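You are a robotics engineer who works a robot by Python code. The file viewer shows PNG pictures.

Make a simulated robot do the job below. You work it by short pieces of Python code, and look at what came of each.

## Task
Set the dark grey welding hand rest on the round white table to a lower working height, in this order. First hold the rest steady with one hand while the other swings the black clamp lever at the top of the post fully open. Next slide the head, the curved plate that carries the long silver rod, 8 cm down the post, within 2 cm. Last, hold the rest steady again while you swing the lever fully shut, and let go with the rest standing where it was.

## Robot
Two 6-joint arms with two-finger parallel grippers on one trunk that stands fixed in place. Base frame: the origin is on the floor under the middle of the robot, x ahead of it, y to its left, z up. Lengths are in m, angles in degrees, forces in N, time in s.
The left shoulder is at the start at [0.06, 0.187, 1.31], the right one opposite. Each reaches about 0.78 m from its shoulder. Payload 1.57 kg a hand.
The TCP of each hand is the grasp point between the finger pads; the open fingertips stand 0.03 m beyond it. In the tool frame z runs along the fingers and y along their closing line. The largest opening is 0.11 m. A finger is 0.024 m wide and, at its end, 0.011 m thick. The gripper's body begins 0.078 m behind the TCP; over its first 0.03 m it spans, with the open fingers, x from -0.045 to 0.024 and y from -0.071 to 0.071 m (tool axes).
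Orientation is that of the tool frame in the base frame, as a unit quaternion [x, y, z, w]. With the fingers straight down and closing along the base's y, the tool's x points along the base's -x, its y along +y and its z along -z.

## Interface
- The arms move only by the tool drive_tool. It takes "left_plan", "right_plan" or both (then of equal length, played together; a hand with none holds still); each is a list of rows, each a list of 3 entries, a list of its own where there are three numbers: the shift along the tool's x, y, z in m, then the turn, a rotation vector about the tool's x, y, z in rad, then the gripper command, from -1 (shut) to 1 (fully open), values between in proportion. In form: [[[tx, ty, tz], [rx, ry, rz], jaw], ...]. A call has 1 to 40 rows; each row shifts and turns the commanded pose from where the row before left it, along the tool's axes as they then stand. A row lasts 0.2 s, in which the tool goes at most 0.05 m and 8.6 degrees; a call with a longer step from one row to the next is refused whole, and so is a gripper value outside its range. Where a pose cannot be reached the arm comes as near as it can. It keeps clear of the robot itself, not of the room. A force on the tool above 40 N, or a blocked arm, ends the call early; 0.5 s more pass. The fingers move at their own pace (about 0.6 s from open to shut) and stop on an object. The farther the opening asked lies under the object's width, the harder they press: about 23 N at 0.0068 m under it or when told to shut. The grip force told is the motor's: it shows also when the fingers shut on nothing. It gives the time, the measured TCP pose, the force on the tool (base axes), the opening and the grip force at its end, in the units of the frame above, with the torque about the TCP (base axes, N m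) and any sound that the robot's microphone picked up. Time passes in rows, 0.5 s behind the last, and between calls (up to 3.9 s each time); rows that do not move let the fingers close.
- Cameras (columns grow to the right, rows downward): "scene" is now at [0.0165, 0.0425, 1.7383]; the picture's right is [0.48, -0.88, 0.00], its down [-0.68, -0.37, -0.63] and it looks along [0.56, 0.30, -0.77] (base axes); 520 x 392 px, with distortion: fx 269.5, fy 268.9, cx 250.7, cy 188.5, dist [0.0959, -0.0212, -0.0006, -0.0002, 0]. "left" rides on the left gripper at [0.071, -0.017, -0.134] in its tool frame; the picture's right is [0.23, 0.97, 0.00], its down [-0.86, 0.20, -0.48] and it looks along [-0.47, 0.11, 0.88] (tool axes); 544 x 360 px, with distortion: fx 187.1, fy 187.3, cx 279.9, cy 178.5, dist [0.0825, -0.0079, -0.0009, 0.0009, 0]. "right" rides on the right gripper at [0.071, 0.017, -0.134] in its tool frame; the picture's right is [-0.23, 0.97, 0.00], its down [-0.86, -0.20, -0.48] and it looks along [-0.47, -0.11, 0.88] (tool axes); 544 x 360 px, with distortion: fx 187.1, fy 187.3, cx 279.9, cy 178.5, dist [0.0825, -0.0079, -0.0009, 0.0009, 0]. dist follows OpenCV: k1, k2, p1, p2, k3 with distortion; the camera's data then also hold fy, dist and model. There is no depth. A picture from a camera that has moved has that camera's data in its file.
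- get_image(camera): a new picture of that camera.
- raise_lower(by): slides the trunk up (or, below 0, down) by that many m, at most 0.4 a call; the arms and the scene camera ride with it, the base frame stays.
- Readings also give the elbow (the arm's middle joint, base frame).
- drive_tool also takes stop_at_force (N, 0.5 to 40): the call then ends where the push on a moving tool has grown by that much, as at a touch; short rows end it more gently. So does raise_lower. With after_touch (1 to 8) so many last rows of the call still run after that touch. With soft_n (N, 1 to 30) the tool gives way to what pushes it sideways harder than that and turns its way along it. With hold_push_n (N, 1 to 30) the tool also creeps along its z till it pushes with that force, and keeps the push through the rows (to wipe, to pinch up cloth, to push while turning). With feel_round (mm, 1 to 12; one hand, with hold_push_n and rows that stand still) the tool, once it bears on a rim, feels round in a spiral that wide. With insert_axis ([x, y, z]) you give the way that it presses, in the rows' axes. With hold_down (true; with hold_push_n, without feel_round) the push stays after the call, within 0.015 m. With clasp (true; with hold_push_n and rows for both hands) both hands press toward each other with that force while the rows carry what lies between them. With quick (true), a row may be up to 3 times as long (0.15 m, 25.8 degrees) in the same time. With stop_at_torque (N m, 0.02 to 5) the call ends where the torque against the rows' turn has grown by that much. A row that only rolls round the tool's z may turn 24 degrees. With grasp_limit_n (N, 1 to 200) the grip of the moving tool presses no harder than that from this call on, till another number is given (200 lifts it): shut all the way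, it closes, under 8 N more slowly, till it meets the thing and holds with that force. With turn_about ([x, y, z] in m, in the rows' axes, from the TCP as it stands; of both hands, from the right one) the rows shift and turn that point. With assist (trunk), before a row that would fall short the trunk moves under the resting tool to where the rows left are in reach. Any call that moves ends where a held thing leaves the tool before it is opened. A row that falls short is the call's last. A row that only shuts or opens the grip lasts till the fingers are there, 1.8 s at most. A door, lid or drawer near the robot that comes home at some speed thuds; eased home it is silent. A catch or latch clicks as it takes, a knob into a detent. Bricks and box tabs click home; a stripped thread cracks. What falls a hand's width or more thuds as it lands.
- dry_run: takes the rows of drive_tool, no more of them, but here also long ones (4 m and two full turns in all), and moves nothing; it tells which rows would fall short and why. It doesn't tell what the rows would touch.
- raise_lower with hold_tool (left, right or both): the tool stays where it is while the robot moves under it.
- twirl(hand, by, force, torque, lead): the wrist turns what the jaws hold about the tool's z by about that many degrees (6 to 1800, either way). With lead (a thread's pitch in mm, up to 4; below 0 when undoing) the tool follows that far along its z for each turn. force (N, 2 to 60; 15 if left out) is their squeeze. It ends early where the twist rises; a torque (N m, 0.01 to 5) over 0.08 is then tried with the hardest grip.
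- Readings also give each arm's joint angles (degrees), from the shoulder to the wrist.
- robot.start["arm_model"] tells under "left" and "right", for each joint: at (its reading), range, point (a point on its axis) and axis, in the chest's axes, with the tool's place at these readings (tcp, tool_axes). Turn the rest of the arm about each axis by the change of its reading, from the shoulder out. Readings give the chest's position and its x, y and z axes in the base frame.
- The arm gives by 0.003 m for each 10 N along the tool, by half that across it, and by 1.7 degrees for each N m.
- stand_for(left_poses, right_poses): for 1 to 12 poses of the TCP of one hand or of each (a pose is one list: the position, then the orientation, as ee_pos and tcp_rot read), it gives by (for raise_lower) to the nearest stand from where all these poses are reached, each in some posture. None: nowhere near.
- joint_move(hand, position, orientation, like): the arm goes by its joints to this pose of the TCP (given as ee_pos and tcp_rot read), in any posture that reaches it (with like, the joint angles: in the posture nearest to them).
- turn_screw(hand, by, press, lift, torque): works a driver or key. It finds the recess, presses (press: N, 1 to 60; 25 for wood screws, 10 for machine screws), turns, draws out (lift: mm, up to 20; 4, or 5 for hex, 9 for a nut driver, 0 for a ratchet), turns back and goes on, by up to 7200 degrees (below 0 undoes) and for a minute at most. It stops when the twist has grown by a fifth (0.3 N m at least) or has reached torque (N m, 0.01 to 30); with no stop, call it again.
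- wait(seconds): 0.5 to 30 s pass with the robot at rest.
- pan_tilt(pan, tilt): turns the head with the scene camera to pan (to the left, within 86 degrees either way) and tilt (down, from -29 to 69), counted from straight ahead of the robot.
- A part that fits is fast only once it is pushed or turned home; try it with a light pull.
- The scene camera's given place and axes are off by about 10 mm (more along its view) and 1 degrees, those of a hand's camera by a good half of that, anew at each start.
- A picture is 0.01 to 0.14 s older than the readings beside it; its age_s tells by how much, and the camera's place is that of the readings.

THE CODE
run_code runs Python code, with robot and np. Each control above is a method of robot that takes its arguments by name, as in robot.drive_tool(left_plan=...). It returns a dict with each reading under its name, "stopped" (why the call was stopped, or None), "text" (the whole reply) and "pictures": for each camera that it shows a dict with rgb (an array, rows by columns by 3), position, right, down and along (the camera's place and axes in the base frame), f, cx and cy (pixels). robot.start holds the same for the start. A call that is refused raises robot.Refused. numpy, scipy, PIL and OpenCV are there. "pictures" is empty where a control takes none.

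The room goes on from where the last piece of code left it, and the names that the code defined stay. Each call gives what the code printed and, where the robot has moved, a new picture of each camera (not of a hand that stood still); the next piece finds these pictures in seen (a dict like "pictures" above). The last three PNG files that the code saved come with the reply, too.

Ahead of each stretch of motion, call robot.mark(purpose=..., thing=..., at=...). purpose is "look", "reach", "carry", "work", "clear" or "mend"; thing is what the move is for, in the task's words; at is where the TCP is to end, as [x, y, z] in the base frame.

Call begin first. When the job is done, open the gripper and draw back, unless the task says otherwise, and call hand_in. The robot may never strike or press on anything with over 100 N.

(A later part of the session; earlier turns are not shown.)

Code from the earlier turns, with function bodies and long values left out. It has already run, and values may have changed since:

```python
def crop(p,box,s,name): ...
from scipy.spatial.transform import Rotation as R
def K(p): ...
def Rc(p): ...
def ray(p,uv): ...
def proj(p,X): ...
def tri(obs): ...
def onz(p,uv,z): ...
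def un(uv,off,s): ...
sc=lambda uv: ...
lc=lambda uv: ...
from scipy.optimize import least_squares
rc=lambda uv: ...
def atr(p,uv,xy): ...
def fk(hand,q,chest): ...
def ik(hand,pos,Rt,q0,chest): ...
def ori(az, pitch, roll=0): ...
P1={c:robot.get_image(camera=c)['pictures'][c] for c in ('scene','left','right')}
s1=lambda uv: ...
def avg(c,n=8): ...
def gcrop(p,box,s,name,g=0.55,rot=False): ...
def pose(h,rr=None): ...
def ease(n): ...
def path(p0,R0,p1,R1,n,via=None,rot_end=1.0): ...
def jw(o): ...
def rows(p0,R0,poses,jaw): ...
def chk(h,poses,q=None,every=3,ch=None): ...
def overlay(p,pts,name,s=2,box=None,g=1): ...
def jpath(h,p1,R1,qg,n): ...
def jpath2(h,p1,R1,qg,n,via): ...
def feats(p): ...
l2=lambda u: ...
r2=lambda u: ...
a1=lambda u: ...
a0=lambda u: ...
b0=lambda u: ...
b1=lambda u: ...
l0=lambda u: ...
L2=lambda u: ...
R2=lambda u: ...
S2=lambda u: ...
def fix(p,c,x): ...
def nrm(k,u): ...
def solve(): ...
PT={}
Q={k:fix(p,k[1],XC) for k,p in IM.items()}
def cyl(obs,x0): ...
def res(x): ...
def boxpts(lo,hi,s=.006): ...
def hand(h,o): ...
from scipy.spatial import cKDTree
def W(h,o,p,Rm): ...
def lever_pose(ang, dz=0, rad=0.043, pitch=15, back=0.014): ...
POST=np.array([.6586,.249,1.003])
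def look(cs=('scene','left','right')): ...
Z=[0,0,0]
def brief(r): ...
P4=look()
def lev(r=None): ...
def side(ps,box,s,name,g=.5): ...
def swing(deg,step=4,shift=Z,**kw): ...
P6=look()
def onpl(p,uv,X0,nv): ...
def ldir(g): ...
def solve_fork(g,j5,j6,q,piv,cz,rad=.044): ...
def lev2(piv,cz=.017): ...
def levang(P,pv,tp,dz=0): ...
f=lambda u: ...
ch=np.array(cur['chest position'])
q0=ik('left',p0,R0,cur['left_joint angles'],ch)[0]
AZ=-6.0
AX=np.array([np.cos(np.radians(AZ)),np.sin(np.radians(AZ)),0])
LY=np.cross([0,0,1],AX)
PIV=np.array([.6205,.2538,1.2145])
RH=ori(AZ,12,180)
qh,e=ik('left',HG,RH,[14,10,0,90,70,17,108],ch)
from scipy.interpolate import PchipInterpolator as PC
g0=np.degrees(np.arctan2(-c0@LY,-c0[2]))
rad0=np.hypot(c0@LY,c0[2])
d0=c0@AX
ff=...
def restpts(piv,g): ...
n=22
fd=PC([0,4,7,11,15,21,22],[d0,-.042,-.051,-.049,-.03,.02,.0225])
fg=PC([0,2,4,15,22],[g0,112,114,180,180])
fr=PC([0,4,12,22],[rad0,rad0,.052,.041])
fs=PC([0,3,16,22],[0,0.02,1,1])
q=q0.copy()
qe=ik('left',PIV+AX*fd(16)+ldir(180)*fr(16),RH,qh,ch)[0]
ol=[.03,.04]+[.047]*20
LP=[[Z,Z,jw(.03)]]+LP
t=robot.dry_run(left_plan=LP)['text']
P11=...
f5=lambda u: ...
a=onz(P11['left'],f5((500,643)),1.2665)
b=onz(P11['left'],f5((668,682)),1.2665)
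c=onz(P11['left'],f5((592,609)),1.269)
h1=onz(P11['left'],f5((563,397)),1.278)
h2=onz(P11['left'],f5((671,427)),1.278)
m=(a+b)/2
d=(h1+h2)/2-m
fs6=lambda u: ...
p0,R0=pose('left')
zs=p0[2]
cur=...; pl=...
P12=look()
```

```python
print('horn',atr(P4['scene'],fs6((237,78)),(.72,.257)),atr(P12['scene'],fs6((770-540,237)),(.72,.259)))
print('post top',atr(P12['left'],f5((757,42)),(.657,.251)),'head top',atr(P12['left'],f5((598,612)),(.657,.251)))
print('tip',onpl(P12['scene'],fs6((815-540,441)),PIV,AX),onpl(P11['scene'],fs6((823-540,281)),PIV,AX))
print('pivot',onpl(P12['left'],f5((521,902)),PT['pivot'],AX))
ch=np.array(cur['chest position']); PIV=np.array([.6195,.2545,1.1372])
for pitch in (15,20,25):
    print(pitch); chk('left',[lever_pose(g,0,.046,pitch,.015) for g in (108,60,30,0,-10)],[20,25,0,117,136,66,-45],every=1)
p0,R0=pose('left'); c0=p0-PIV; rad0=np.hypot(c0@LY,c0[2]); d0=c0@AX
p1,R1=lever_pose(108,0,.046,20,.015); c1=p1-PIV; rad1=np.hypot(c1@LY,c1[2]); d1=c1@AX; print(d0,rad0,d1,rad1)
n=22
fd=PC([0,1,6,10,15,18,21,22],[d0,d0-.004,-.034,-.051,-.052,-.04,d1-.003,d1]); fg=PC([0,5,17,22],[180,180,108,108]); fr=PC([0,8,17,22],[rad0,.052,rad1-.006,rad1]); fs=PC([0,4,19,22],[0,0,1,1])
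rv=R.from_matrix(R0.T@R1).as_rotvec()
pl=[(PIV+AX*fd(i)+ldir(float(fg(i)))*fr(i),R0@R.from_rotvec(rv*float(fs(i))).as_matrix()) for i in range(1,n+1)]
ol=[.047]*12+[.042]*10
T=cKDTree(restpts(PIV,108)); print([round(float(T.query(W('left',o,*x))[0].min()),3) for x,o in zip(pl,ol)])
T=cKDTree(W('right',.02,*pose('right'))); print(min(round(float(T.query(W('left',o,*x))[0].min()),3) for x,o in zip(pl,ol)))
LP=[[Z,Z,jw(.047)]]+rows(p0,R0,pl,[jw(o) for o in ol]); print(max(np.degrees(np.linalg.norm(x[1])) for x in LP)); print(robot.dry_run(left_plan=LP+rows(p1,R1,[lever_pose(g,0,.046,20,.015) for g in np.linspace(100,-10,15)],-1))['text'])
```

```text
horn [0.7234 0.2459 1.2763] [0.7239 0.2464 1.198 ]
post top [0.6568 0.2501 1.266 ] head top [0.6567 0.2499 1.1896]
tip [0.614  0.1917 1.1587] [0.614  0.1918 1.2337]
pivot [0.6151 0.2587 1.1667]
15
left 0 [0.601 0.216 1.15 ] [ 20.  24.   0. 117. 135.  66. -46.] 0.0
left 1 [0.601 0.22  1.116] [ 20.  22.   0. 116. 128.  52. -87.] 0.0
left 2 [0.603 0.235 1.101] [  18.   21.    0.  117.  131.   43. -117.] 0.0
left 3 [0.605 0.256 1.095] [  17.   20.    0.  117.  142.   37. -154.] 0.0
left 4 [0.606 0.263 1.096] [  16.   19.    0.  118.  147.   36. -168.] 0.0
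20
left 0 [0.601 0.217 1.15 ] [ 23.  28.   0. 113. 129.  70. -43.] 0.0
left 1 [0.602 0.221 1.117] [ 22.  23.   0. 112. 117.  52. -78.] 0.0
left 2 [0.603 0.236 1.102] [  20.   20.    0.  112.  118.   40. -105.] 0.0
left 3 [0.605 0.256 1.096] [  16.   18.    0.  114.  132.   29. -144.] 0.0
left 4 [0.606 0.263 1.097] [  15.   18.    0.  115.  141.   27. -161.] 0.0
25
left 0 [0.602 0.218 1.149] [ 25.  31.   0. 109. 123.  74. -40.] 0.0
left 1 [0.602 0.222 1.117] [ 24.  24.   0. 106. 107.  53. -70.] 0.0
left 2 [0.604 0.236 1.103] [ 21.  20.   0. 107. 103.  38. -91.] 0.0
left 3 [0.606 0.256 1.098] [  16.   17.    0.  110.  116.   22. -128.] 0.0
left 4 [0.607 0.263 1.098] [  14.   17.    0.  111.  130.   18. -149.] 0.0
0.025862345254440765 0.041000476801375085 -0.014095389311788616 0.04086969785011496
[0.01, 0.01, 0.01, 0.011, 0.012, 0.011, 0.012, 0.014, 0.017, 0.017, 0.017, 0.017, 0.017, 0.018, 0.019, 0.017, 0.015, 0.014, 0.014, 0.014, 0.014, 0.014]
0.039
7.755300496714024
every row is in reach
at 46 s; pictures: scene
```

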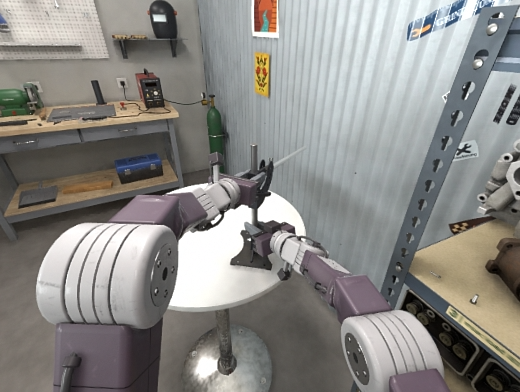

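```python
robot.mark(purpose="reach",thing="clamp lever",at=p1.tolist())
cur=robot.drive_tool(left_plan=LP); brief(cur); print(cur['left_joint angles'],p1,np.degrees(R.from_matrix(R1.T@pose('left')[1]).as_rotvec()))
P13=look()
mk=[PIV-AX*.006,PIV+ldir(108)*.0675]
overlay(P13['left'],mk,'a.png',s=7,box=(205,120,335,240),g=.55)
side([P4['scene'],P13['scene']],(225,120,315,275),6,'b.png',g=.7)
```

```text
stop None
  left [0.5994, 0.22, 1.1475] F [0.5, 0.0, -0.2] M [0.0, 0.02, -0.05] open 0.0419 0.1
  right [0.6575, 0.25, 1.0036] F [-3.3, -0.5, -7.3] M [-0.03, -0.14, -0.02] open 0.0177 22.8
[22.4, 26.9, 0.0, 114.0, 128.9, 69.5, -43.6] [0.6014 0.2173 1.1498] [-0.2648 -0.4765  0.1578]
at 52 s; pictures: scene, left, a.png, b.png
```

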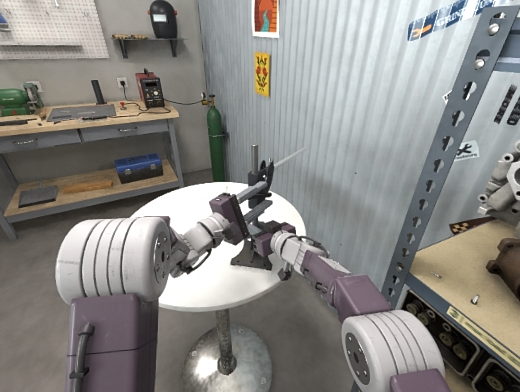

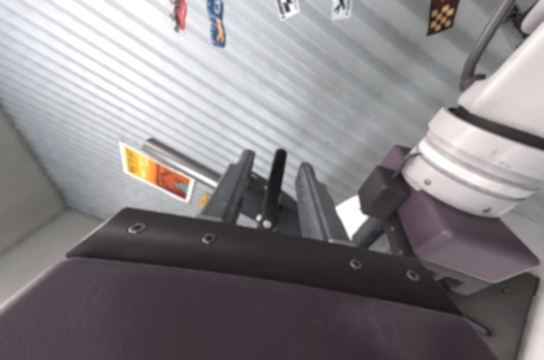

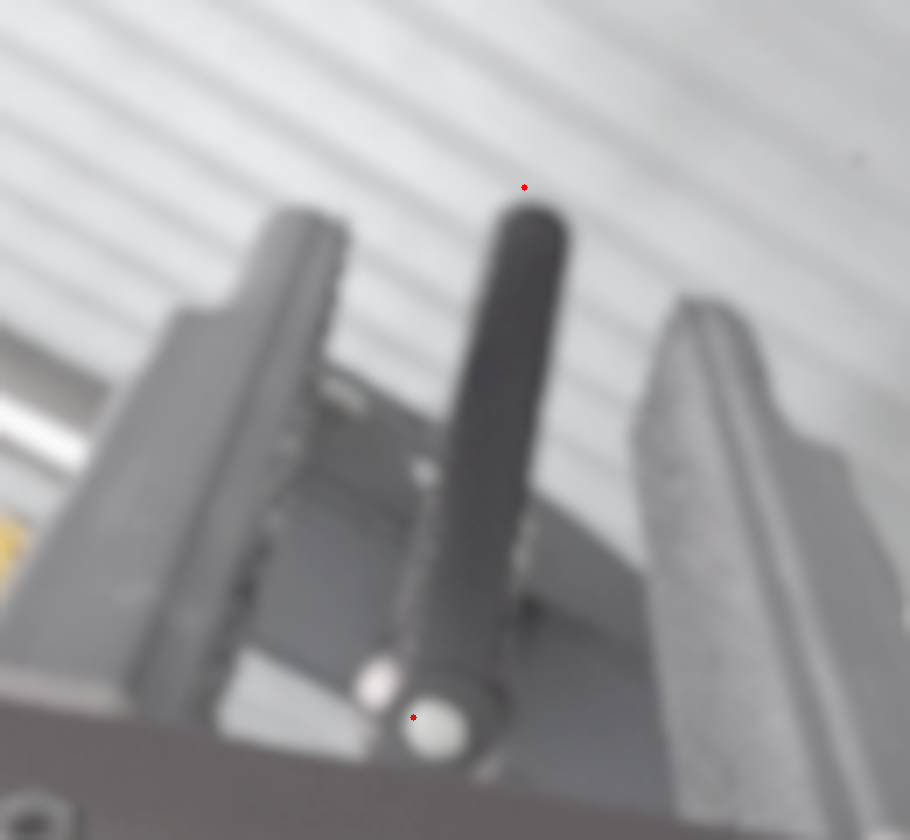

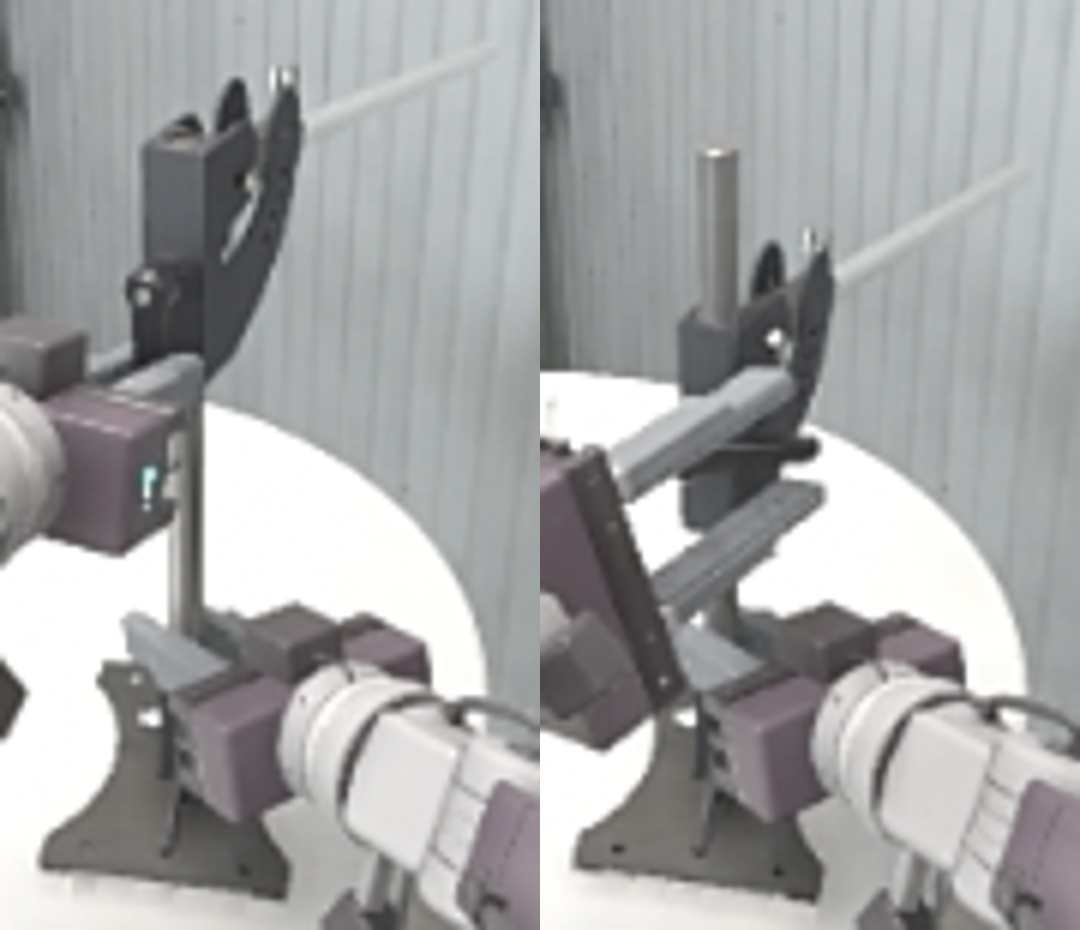

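```python
f7=lambda u:un(u,(205,120),7)
a=onpl(P13['left'],f7((436,729)),PIV-AX*.006,AX); b=onpl(P13['left'],f7((536,206)),PIV,AX)
p0,R0=pose('left'); PIV=a+AX*.006; g=np.degrees(np.arctan2(-(b-a)@LY,(a-b)[2]))
ta=R0.T@(PIV-p0); tb=R0.T@(b-p0); print(PIV,g,ta,tb)
sh=np.array([.003,ta[1]*.33+tb[1]*.67+.0005,.001])
cur=robot.drive_tool(left_plan=[[(sh/2).tolist(),Z,jw(.028)],[(sh/2).tolist(),Z,jw(.016)],[Z,Z,-1]]); brief(cur)
TA=ta-sh; TA[1]=0; AXT=R0.T@AX; Rg=ori(AZ,20); print(TA,AXT); lev()
if .011<cur['left_opening']<.016:
    robot.mark(purpose="work",thing="clamp lever: swing it shut",at=lever_pose(0,0,.046,20,.015)[0].tolist())
    cur=swing(-108,step=3,stop_at_force=18); brief(cur); lev(); print(cur['text'])
P14=look()
gcrop(P14['left'],(205,100,335,240),7,'a.png',g=.55)
side([P4['scene'],P14['scene']],(225,120,315,275),6,'b.png',g=.7)
```

```text
[0.6195 0.2545 1.1339] 109.03718292817702 [-0.0421  0.0018  0.0025] [0.0206 0.0003 0.0247]
stop None
  left [0.5978, 0.2161, 1.1483] F [1.1, 3.2, -2.8] M [-0.1, -0.08, -0.01] open 0.0126 22.4
  right [0.6576, 0.25, 1.0036] F [-5.7, -2.6, -5.7] M [-0.04, -0.11, 0.01] open 0.0177 22.8
[-0.0451  0.      0.0015] [-0.3342 -0.0034  0.9425]
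angle 108.2 pivot [0.6182 0.2541 1.1351] torque on tool (cw+) -0.023 t 53.0
stop None
  left [0.6027, 0.2521, 1.0915] F [1.2, -6.7, -3.0] M [-0.76, 0.14, -0.29] open 0.0155 23.5
  right [0.6589, 0.2502, 1.0032] F [0.3, 5.6, -2.5] M [-0.13, -0.12, -0.04] open 0.0177 22.9
angle 0.8 pivot [0.6193 0.2508 1.1334] torque on tool (cw+) -1.043 t 60.7
clock: 60.7
left_ee_pos: [0.6027, 0.2521, 1.0915]
left_tcp_rot: [0.042, 0.817, -0.038, 0.574]
left_ft_force: [1.2, -6.7, -3.0]
left_moment: [-0.76, 0.14, -0.29]
left_opening: 0.0155
left_grip_force: 23.5
left_joint angles: [16.1, 17.6, 0.0, 115.3, 133.4, 30.2, -144.8]
left_elbow: [0.1739, 0.2228, 1.3253]
right_ee_pos: [0.6589, 0.2502, 1.0032]
right_tcp_rot: [-0.341, 0.716, 0.263, 0.549]
right_ft_force: [0.3, 5.6, -2.5]
right_moment: [-0.13, -0.12, -0.04]
right_opening: 0.0177
right_grip_force: 22.9
right_joint angles: [-29.6, 65.4, 0.0, 50.5, -65.4, -22.9, 57.8]
right_elbow: [0.297, -0.0524, 1.1509]
left joints allow a turn about the tool's z of: [20.0, -320.0]
trunk travel left (down, up): [-0.588, 0.402]
chest position: [0.0038, 0.0019, 1.0596]
chest axes: [[1.0, 0.0, -0.0034], [0.0, 1.0, -0.0015], [0.0034, 0.0015, 1.0]]
head pan, tilt: [20.1, 30.0]
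at 61 s; pictures: scene, left, a.png, b.png
```

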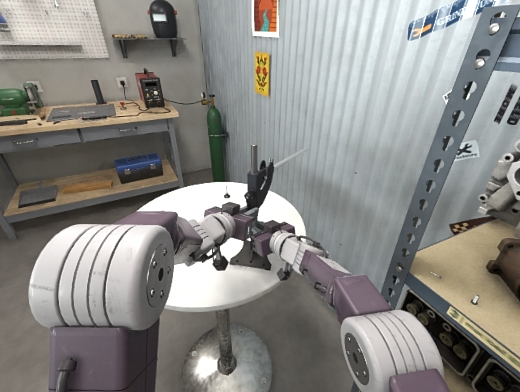

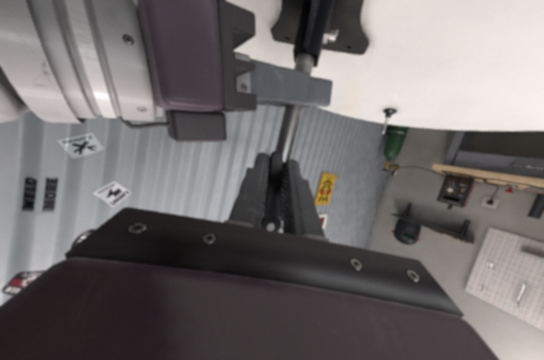

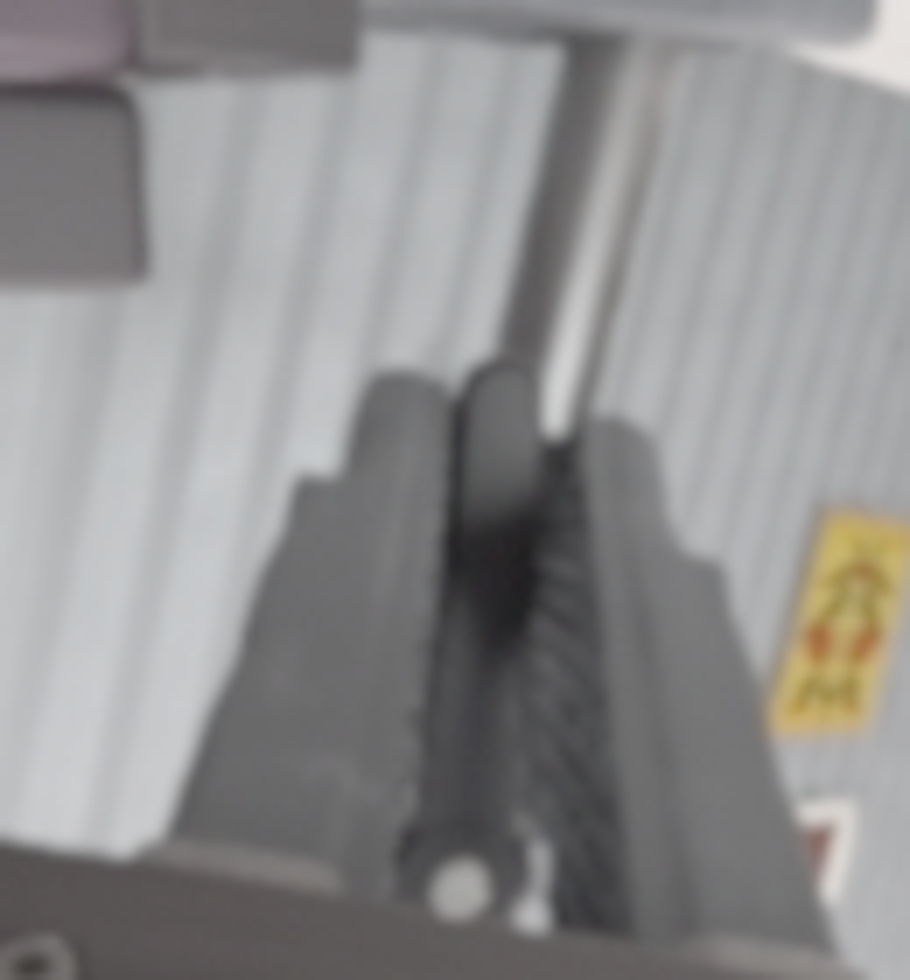

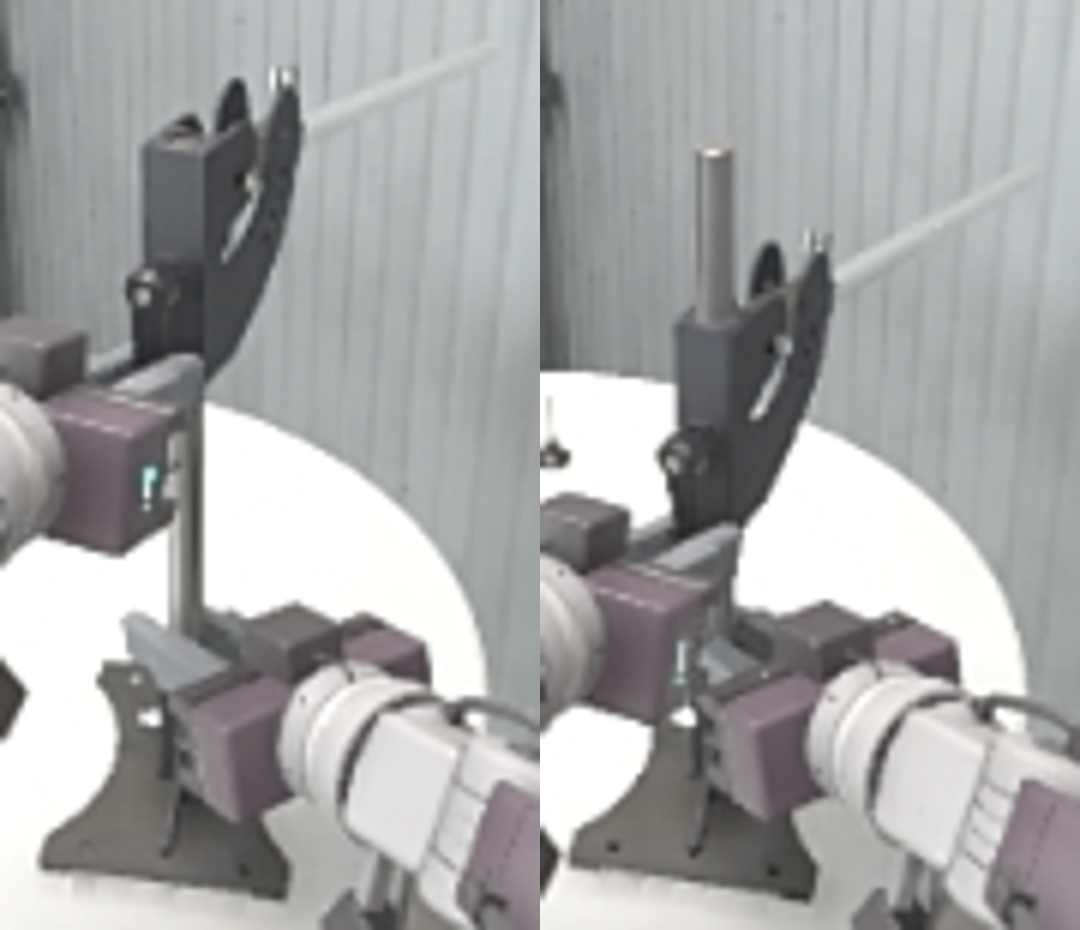

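```python
f7b=lambda u:un(u,(205,100),7)
levang(P14['left'],f7b((461,888)),f7b((506,362)))
cur=swing(-11,step=1.4,stop_at_force=8); brief(cur); lev(); print(cur['text'].split('\n')[-1])
P15=look()
gcrop(P15['left'],(205,100,335,240),7,'a.png',g=.55)
side([P4['scene'],P15['scene']],(225,120,315,275),6,'b.png',g=.7)
```

```text
pivot [0.615  0.2577 1.1324] tip [0.6191 0.2478 1.0666] angle 8.1
stop None
  left [0.6039, 0.2587, 1.0911] F [0.7, -6.7, -3.0] M [-0.81, 0.2, -0.32] open 0.0179 23.0
  right [0.6585, 0.2538, 1.0035] F [1.0, 7.9, -2.3] M [-0.16, -0.07, -0.07] open 0.0177 23.2
angle -9.8 pivot [0.6198 0.2498 1.1324] torque on tool (cw+) -1.12 t 62.7
head pan, tilt: [20.1, 30.0]
at 63 s; pictures: scene, left, a.png, b.png
```

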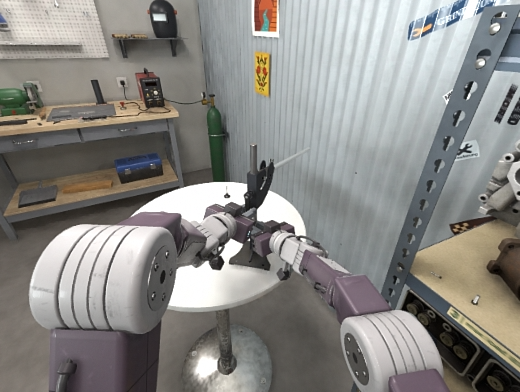

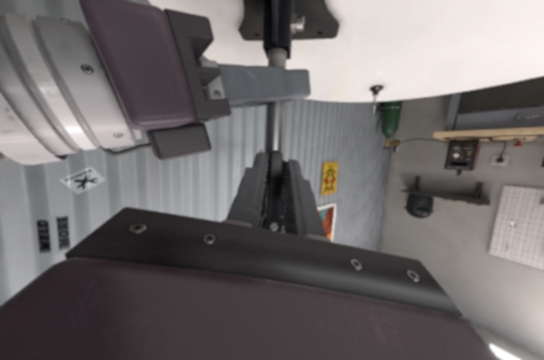

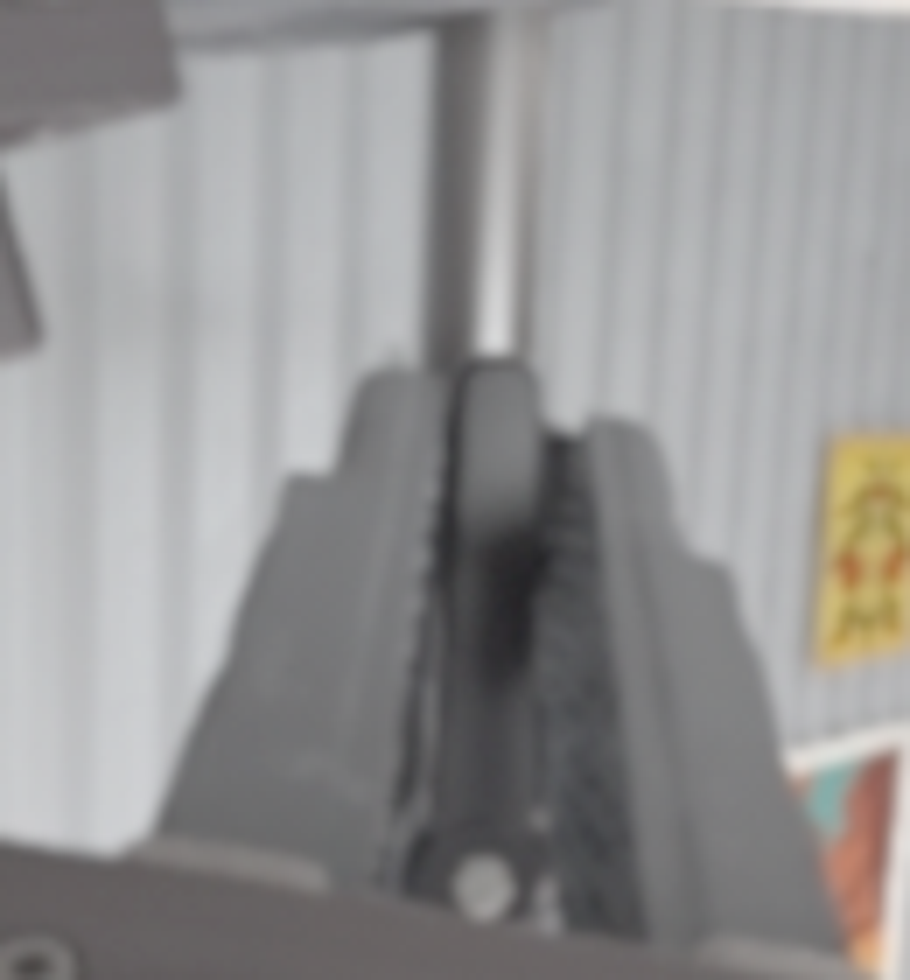

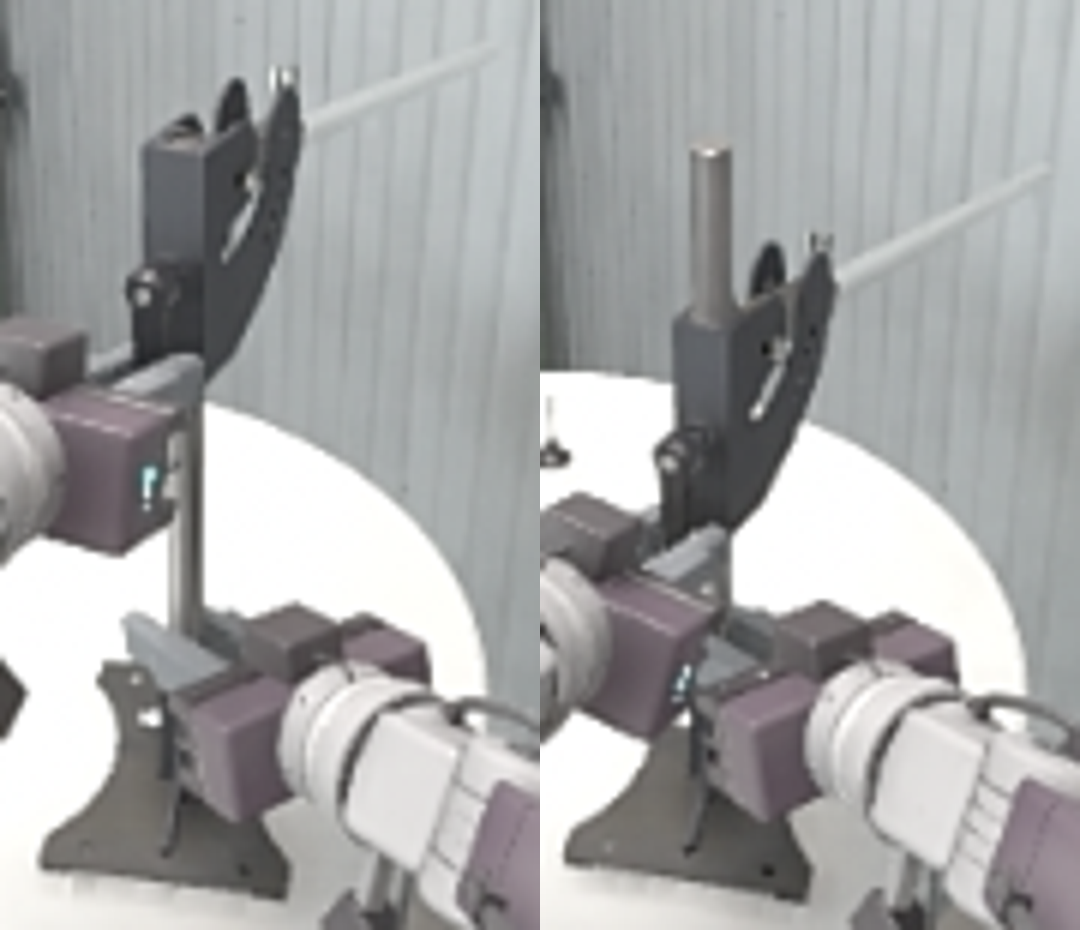

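```python
levang(P15['left'],f7b((484,887)),f7b((494,359)))
for u in [(491,30),(479,350)]: print('post',onpl(P15['left'],f7b(u),POST,AX))
print('post top',atr(P15['scene'],fs6((711-540,152)),(.658,.254)))
print('horn',atr(P4['scene'],fs6((237,78)),(.72,.257)),atr(P15['scene'],fs6((772-540,241)),(.72,.258)))
print('pivot',atr(P4['scene'],fs6((143,296)),(.6145,.252)),atr(P15['scene'],fs6((671-540,462)),(.6145,.26)))
print([onz(P15['scene'],fs6((u[0]-540,u[1])),.924) for u in [(563,860),(809,900)]], onz(P15['scene'],fs6((1049-540,170)),1.071))
side([P6['left'],P15['left']],(235,100,320,235),7,'a.png')
```

```text
pivot [0.6151 0.2589 1.134 ] tip [0.62   0.2571 1.067 ] angle 1.1
post [0.659  0.2528 1.0194]
post [0.659  0.2529 1.0657]
post top [0.6581 0.2537 1.2639]
horn [0.7234 0.2459 1.2763] [0.7236 0.2463 1.1957]
pivot [0.6144 0.2522 1.2175] [0.6151 0.2585 1.1342]
[array([0.5673, 0.3015, 0.924 ]), array([0.582, 0.181, 0.924])] [1.1611 0.1742 1.071 ]
at 63 s; pictures: a.png
```

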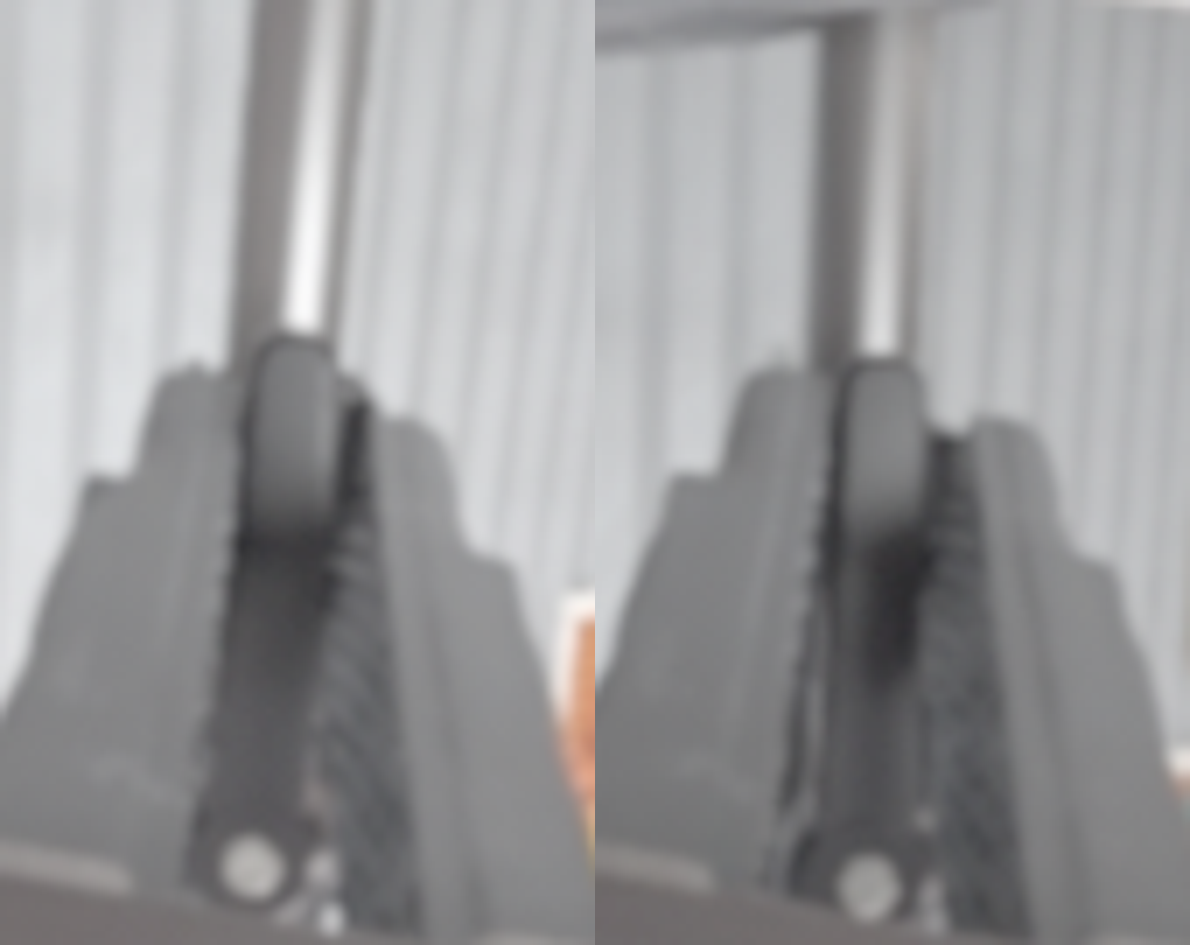

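```python
p0,R0=pose('left'); p1=np.array([.515,.28,1.135]); pl=path(p0,R0,p1,ori(-6,22,0),10,via=[p0-R0[:,2]*.06])
LP=[[Z,Z,jw(.045)]]+rows(p0,R0,pl,[jw(o) for o in np.linspace(.05,.09,10)])
t=robot.dry_run(left_plan=LP)['text']; print(t)
if t.startswith('every row'):
    robot.mark(purpose="clear",thing="clamp lever",at=p1.tolist())
    cur=robot.drive_tool(left_plan=LP); brief(cur)
P16=look()
gcrop(P16['left'],(215,20,345,200),6,'a.png',g=.5)
side([P4['scene'],P16['scene']],(225,120,315,275),6,'b.png',g=.7)
```

```text
every row is in reach
stop None
  left [0.5142, 0.2822, 1.1386] F [-0.2, -1.0, -0.2] M [0.02, -0.02, -0.04] open 0.0899 0.1
  right [0.6555, 0.252, 1.0043] F [0.2, 3.9, -2.9] M [-0.07, -0.12, 0.18] open 0.0177 23.3
at 66 s; pictures: scene, left, a.png, b.png
```

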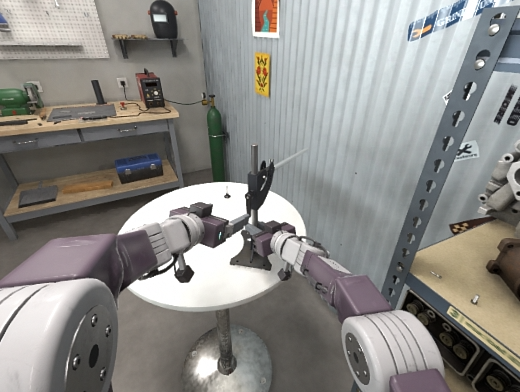

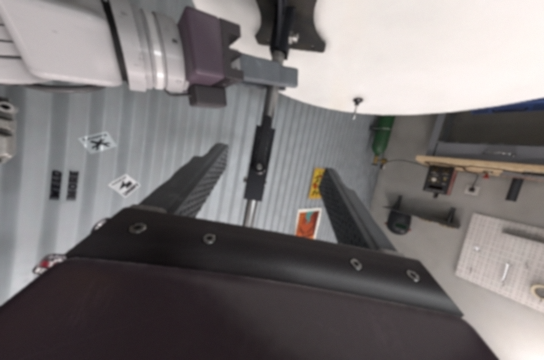

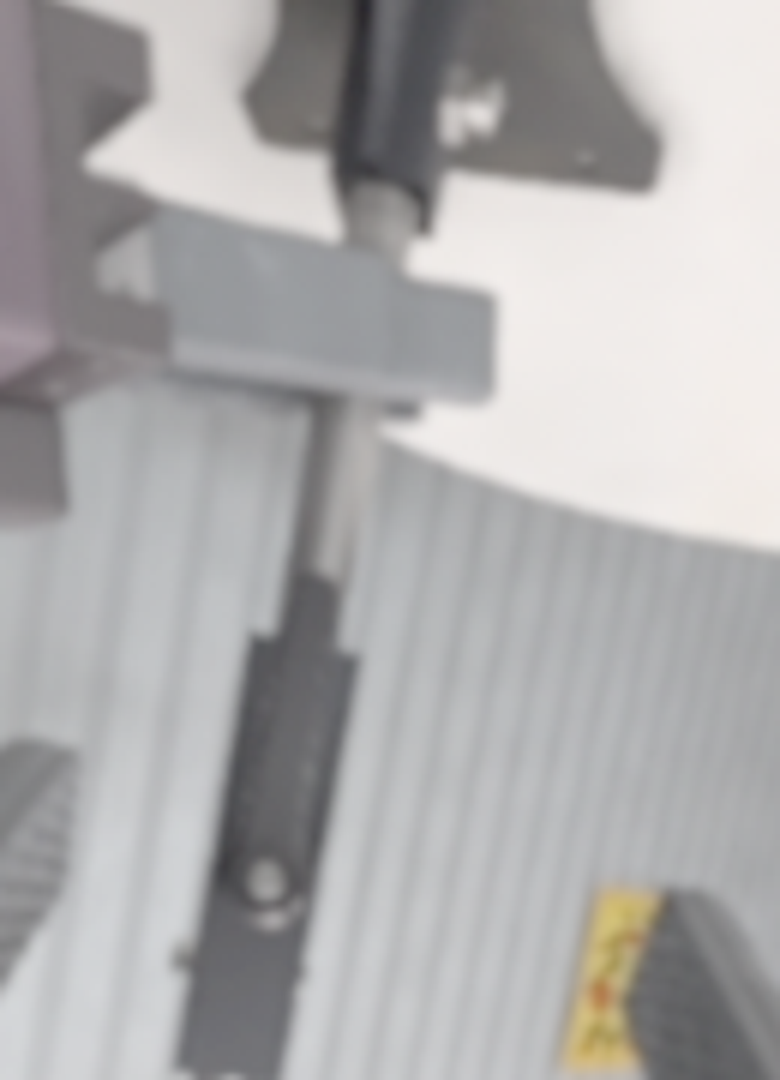

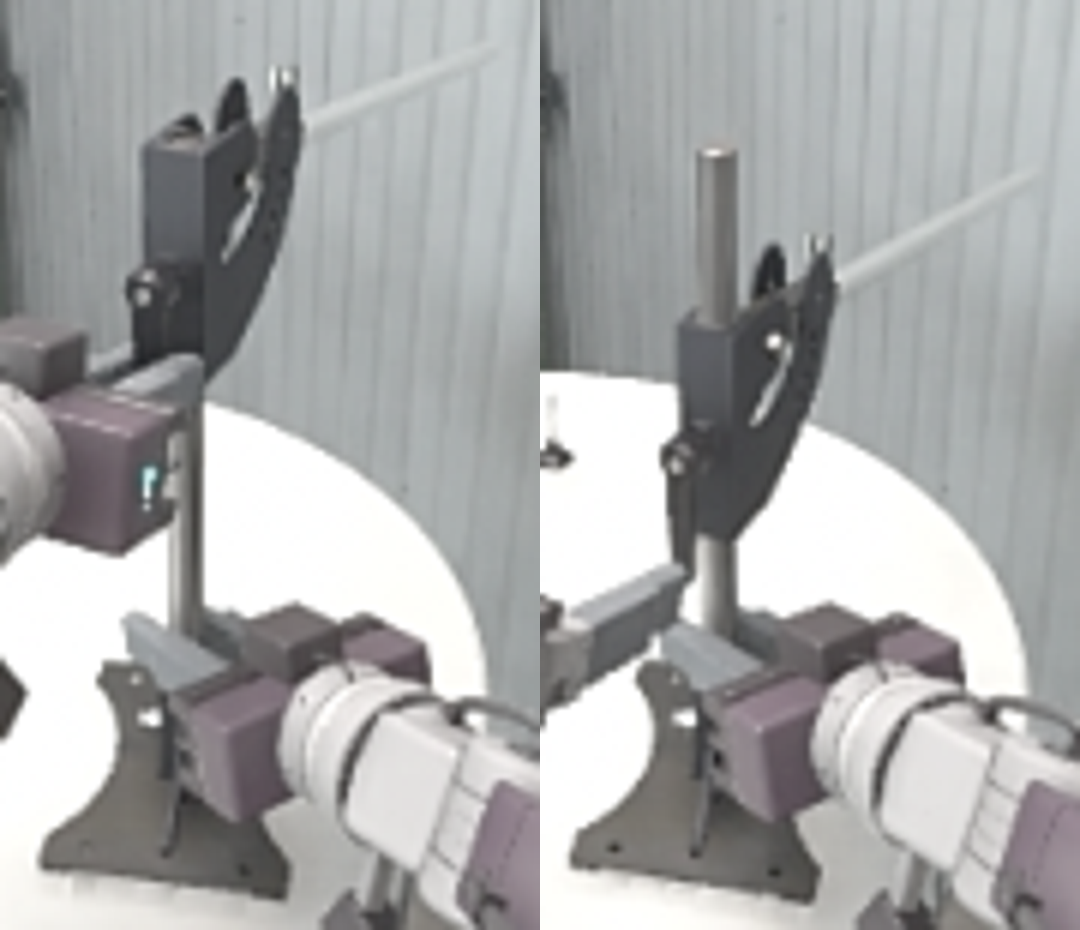

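```python
f6=lambda u:un(u,(215,20),6)
levang(P16['left'],f6((265,881)),f6((315,574)))
p0,R0=pose('right'); p1=p0-R0[:,2]*.135+[0,0,.015]; pl=path(p0,R0,p1,ori(49,20),10,via=[p0-R0[:,2]*.08])
RP=[[Z,Z,jw(.03)],[Z,Z,jw(.05)]]+rows(p0,R0,pl,[jw(o) for o in np.linspace(.06,.09,10)])
t=robot.dry_run(right_plan=RP)['text']; print(t)
if t.startswith('every row'):
    robot.mark(purpose="clear",thing="post of the hand rest",at=p1.tolist())
    cur=robot.drive_tool(right_plan=RP); brief(cur)
P17=look()
side([P1['scene'],P17['scene']],(220,120,315,275),6,'b.png',g=.7)
gcrop(P17['left'],(215,20,345,215),6,'a.png',g=.5)
```

```text
pivot [0.615  0.2573 1.1328] tip [0.6199 0.256  1.0647] angle 0.6
every row is in reach
stop None
  left [0.5123, 0.281, 1.1389] F [0.2, -0.3, 0.4] M [0.0, 0.02, 0.0] open 0.0899 0.0
  right [0.5744, 0.147, 1.0574] F [-0.5, 0.6, -0.1] M [0.0, -0.02, 0.05] open 0.0897 0.0
at 70 s; pictures: scene, right, b.png, a.png
```

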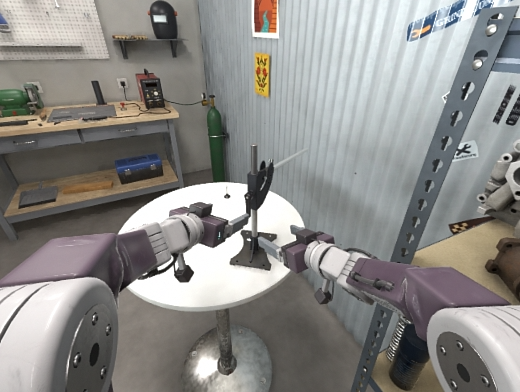

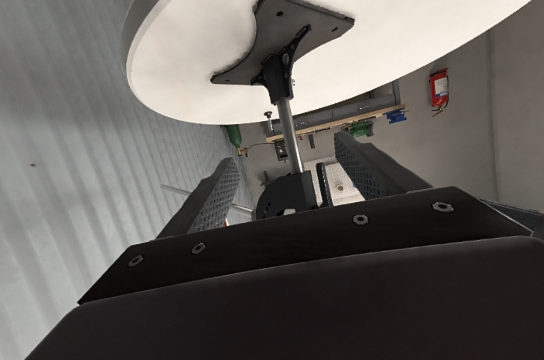

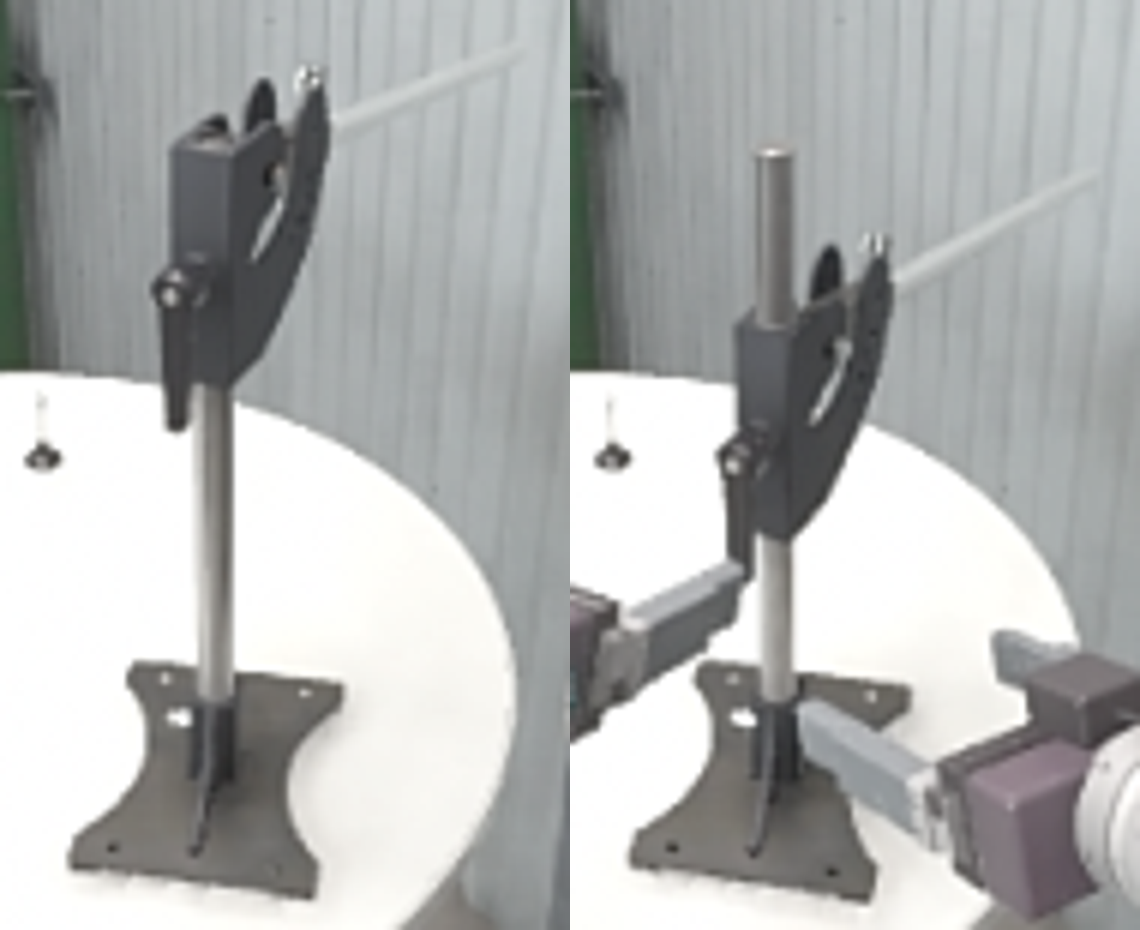

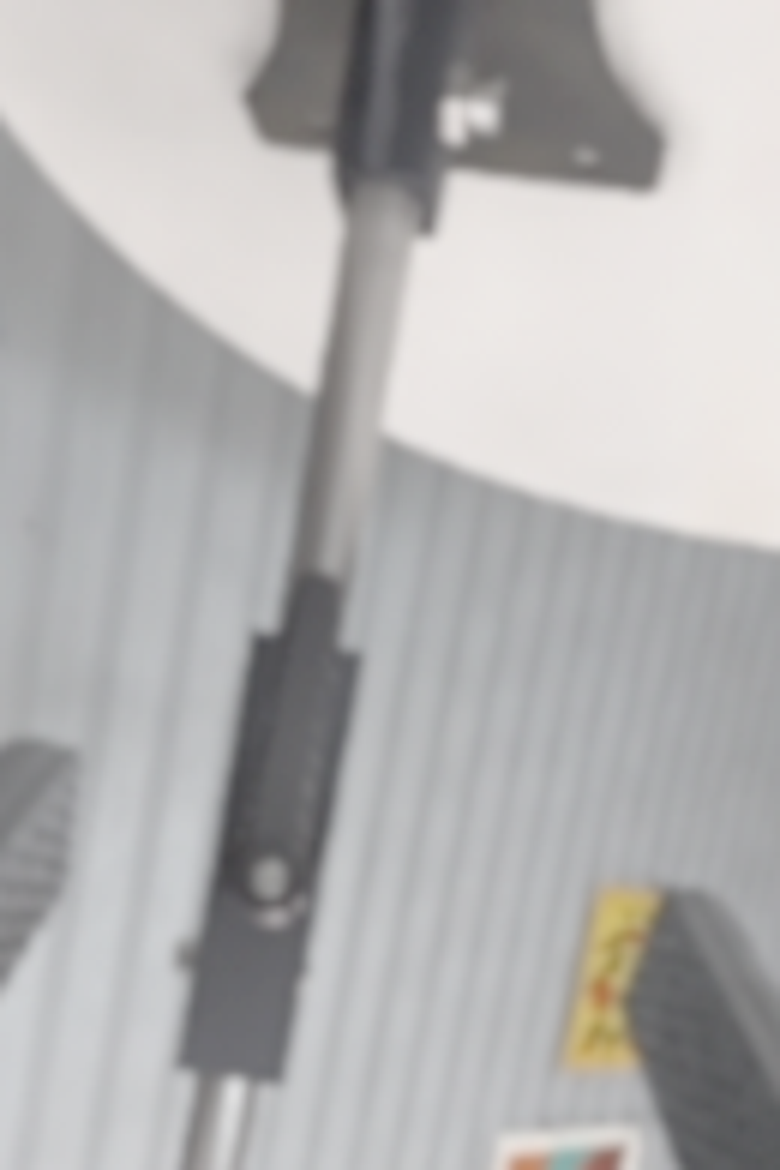

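```python
g6=lambda u:un(u,(220,120),6); A=Q[(1,'scene')];B=P17['scene']
pv=tri([(B,g6((735-570,467))),(P17['left'],f6((268,878)))]); print(pv,'drop',PT['pivot'][2]-pv[0][2])
print('bottom',atr(A,g6((229,391)),(.645,.237))[2]-atr(B,g6((791-570,543)),(.645,.24))[2])
for P,o,us in ((A,0,[(68,864),(315,894),(344,685),(130,662)]),(B,570,[(629,863),(874,897),(912,689),(698,661)])):
    c=np.array([onz(P,g6((u[0]-o,u[1])),.924) for u in us]); d=c[2]+c[3]-c[0]-c[1]; print(c.mean(0),np.degrees(np.arctan2(d[1],d[0])))
```

```text
(array([0.615 , 0.2569, 1.1323]), [0.0004, 0.0004]) drop 0.0845415791456221
bottom 0.0834019336302807
[0.6529 0.2472 0.924 ] 9.852465303059018
[0.6515 0.2498 0.924 ] 8.486316357956154
at 70 s; pictures: none, as the robot has not moved
```

Request:
hand_in()

```text
Handed in.
```

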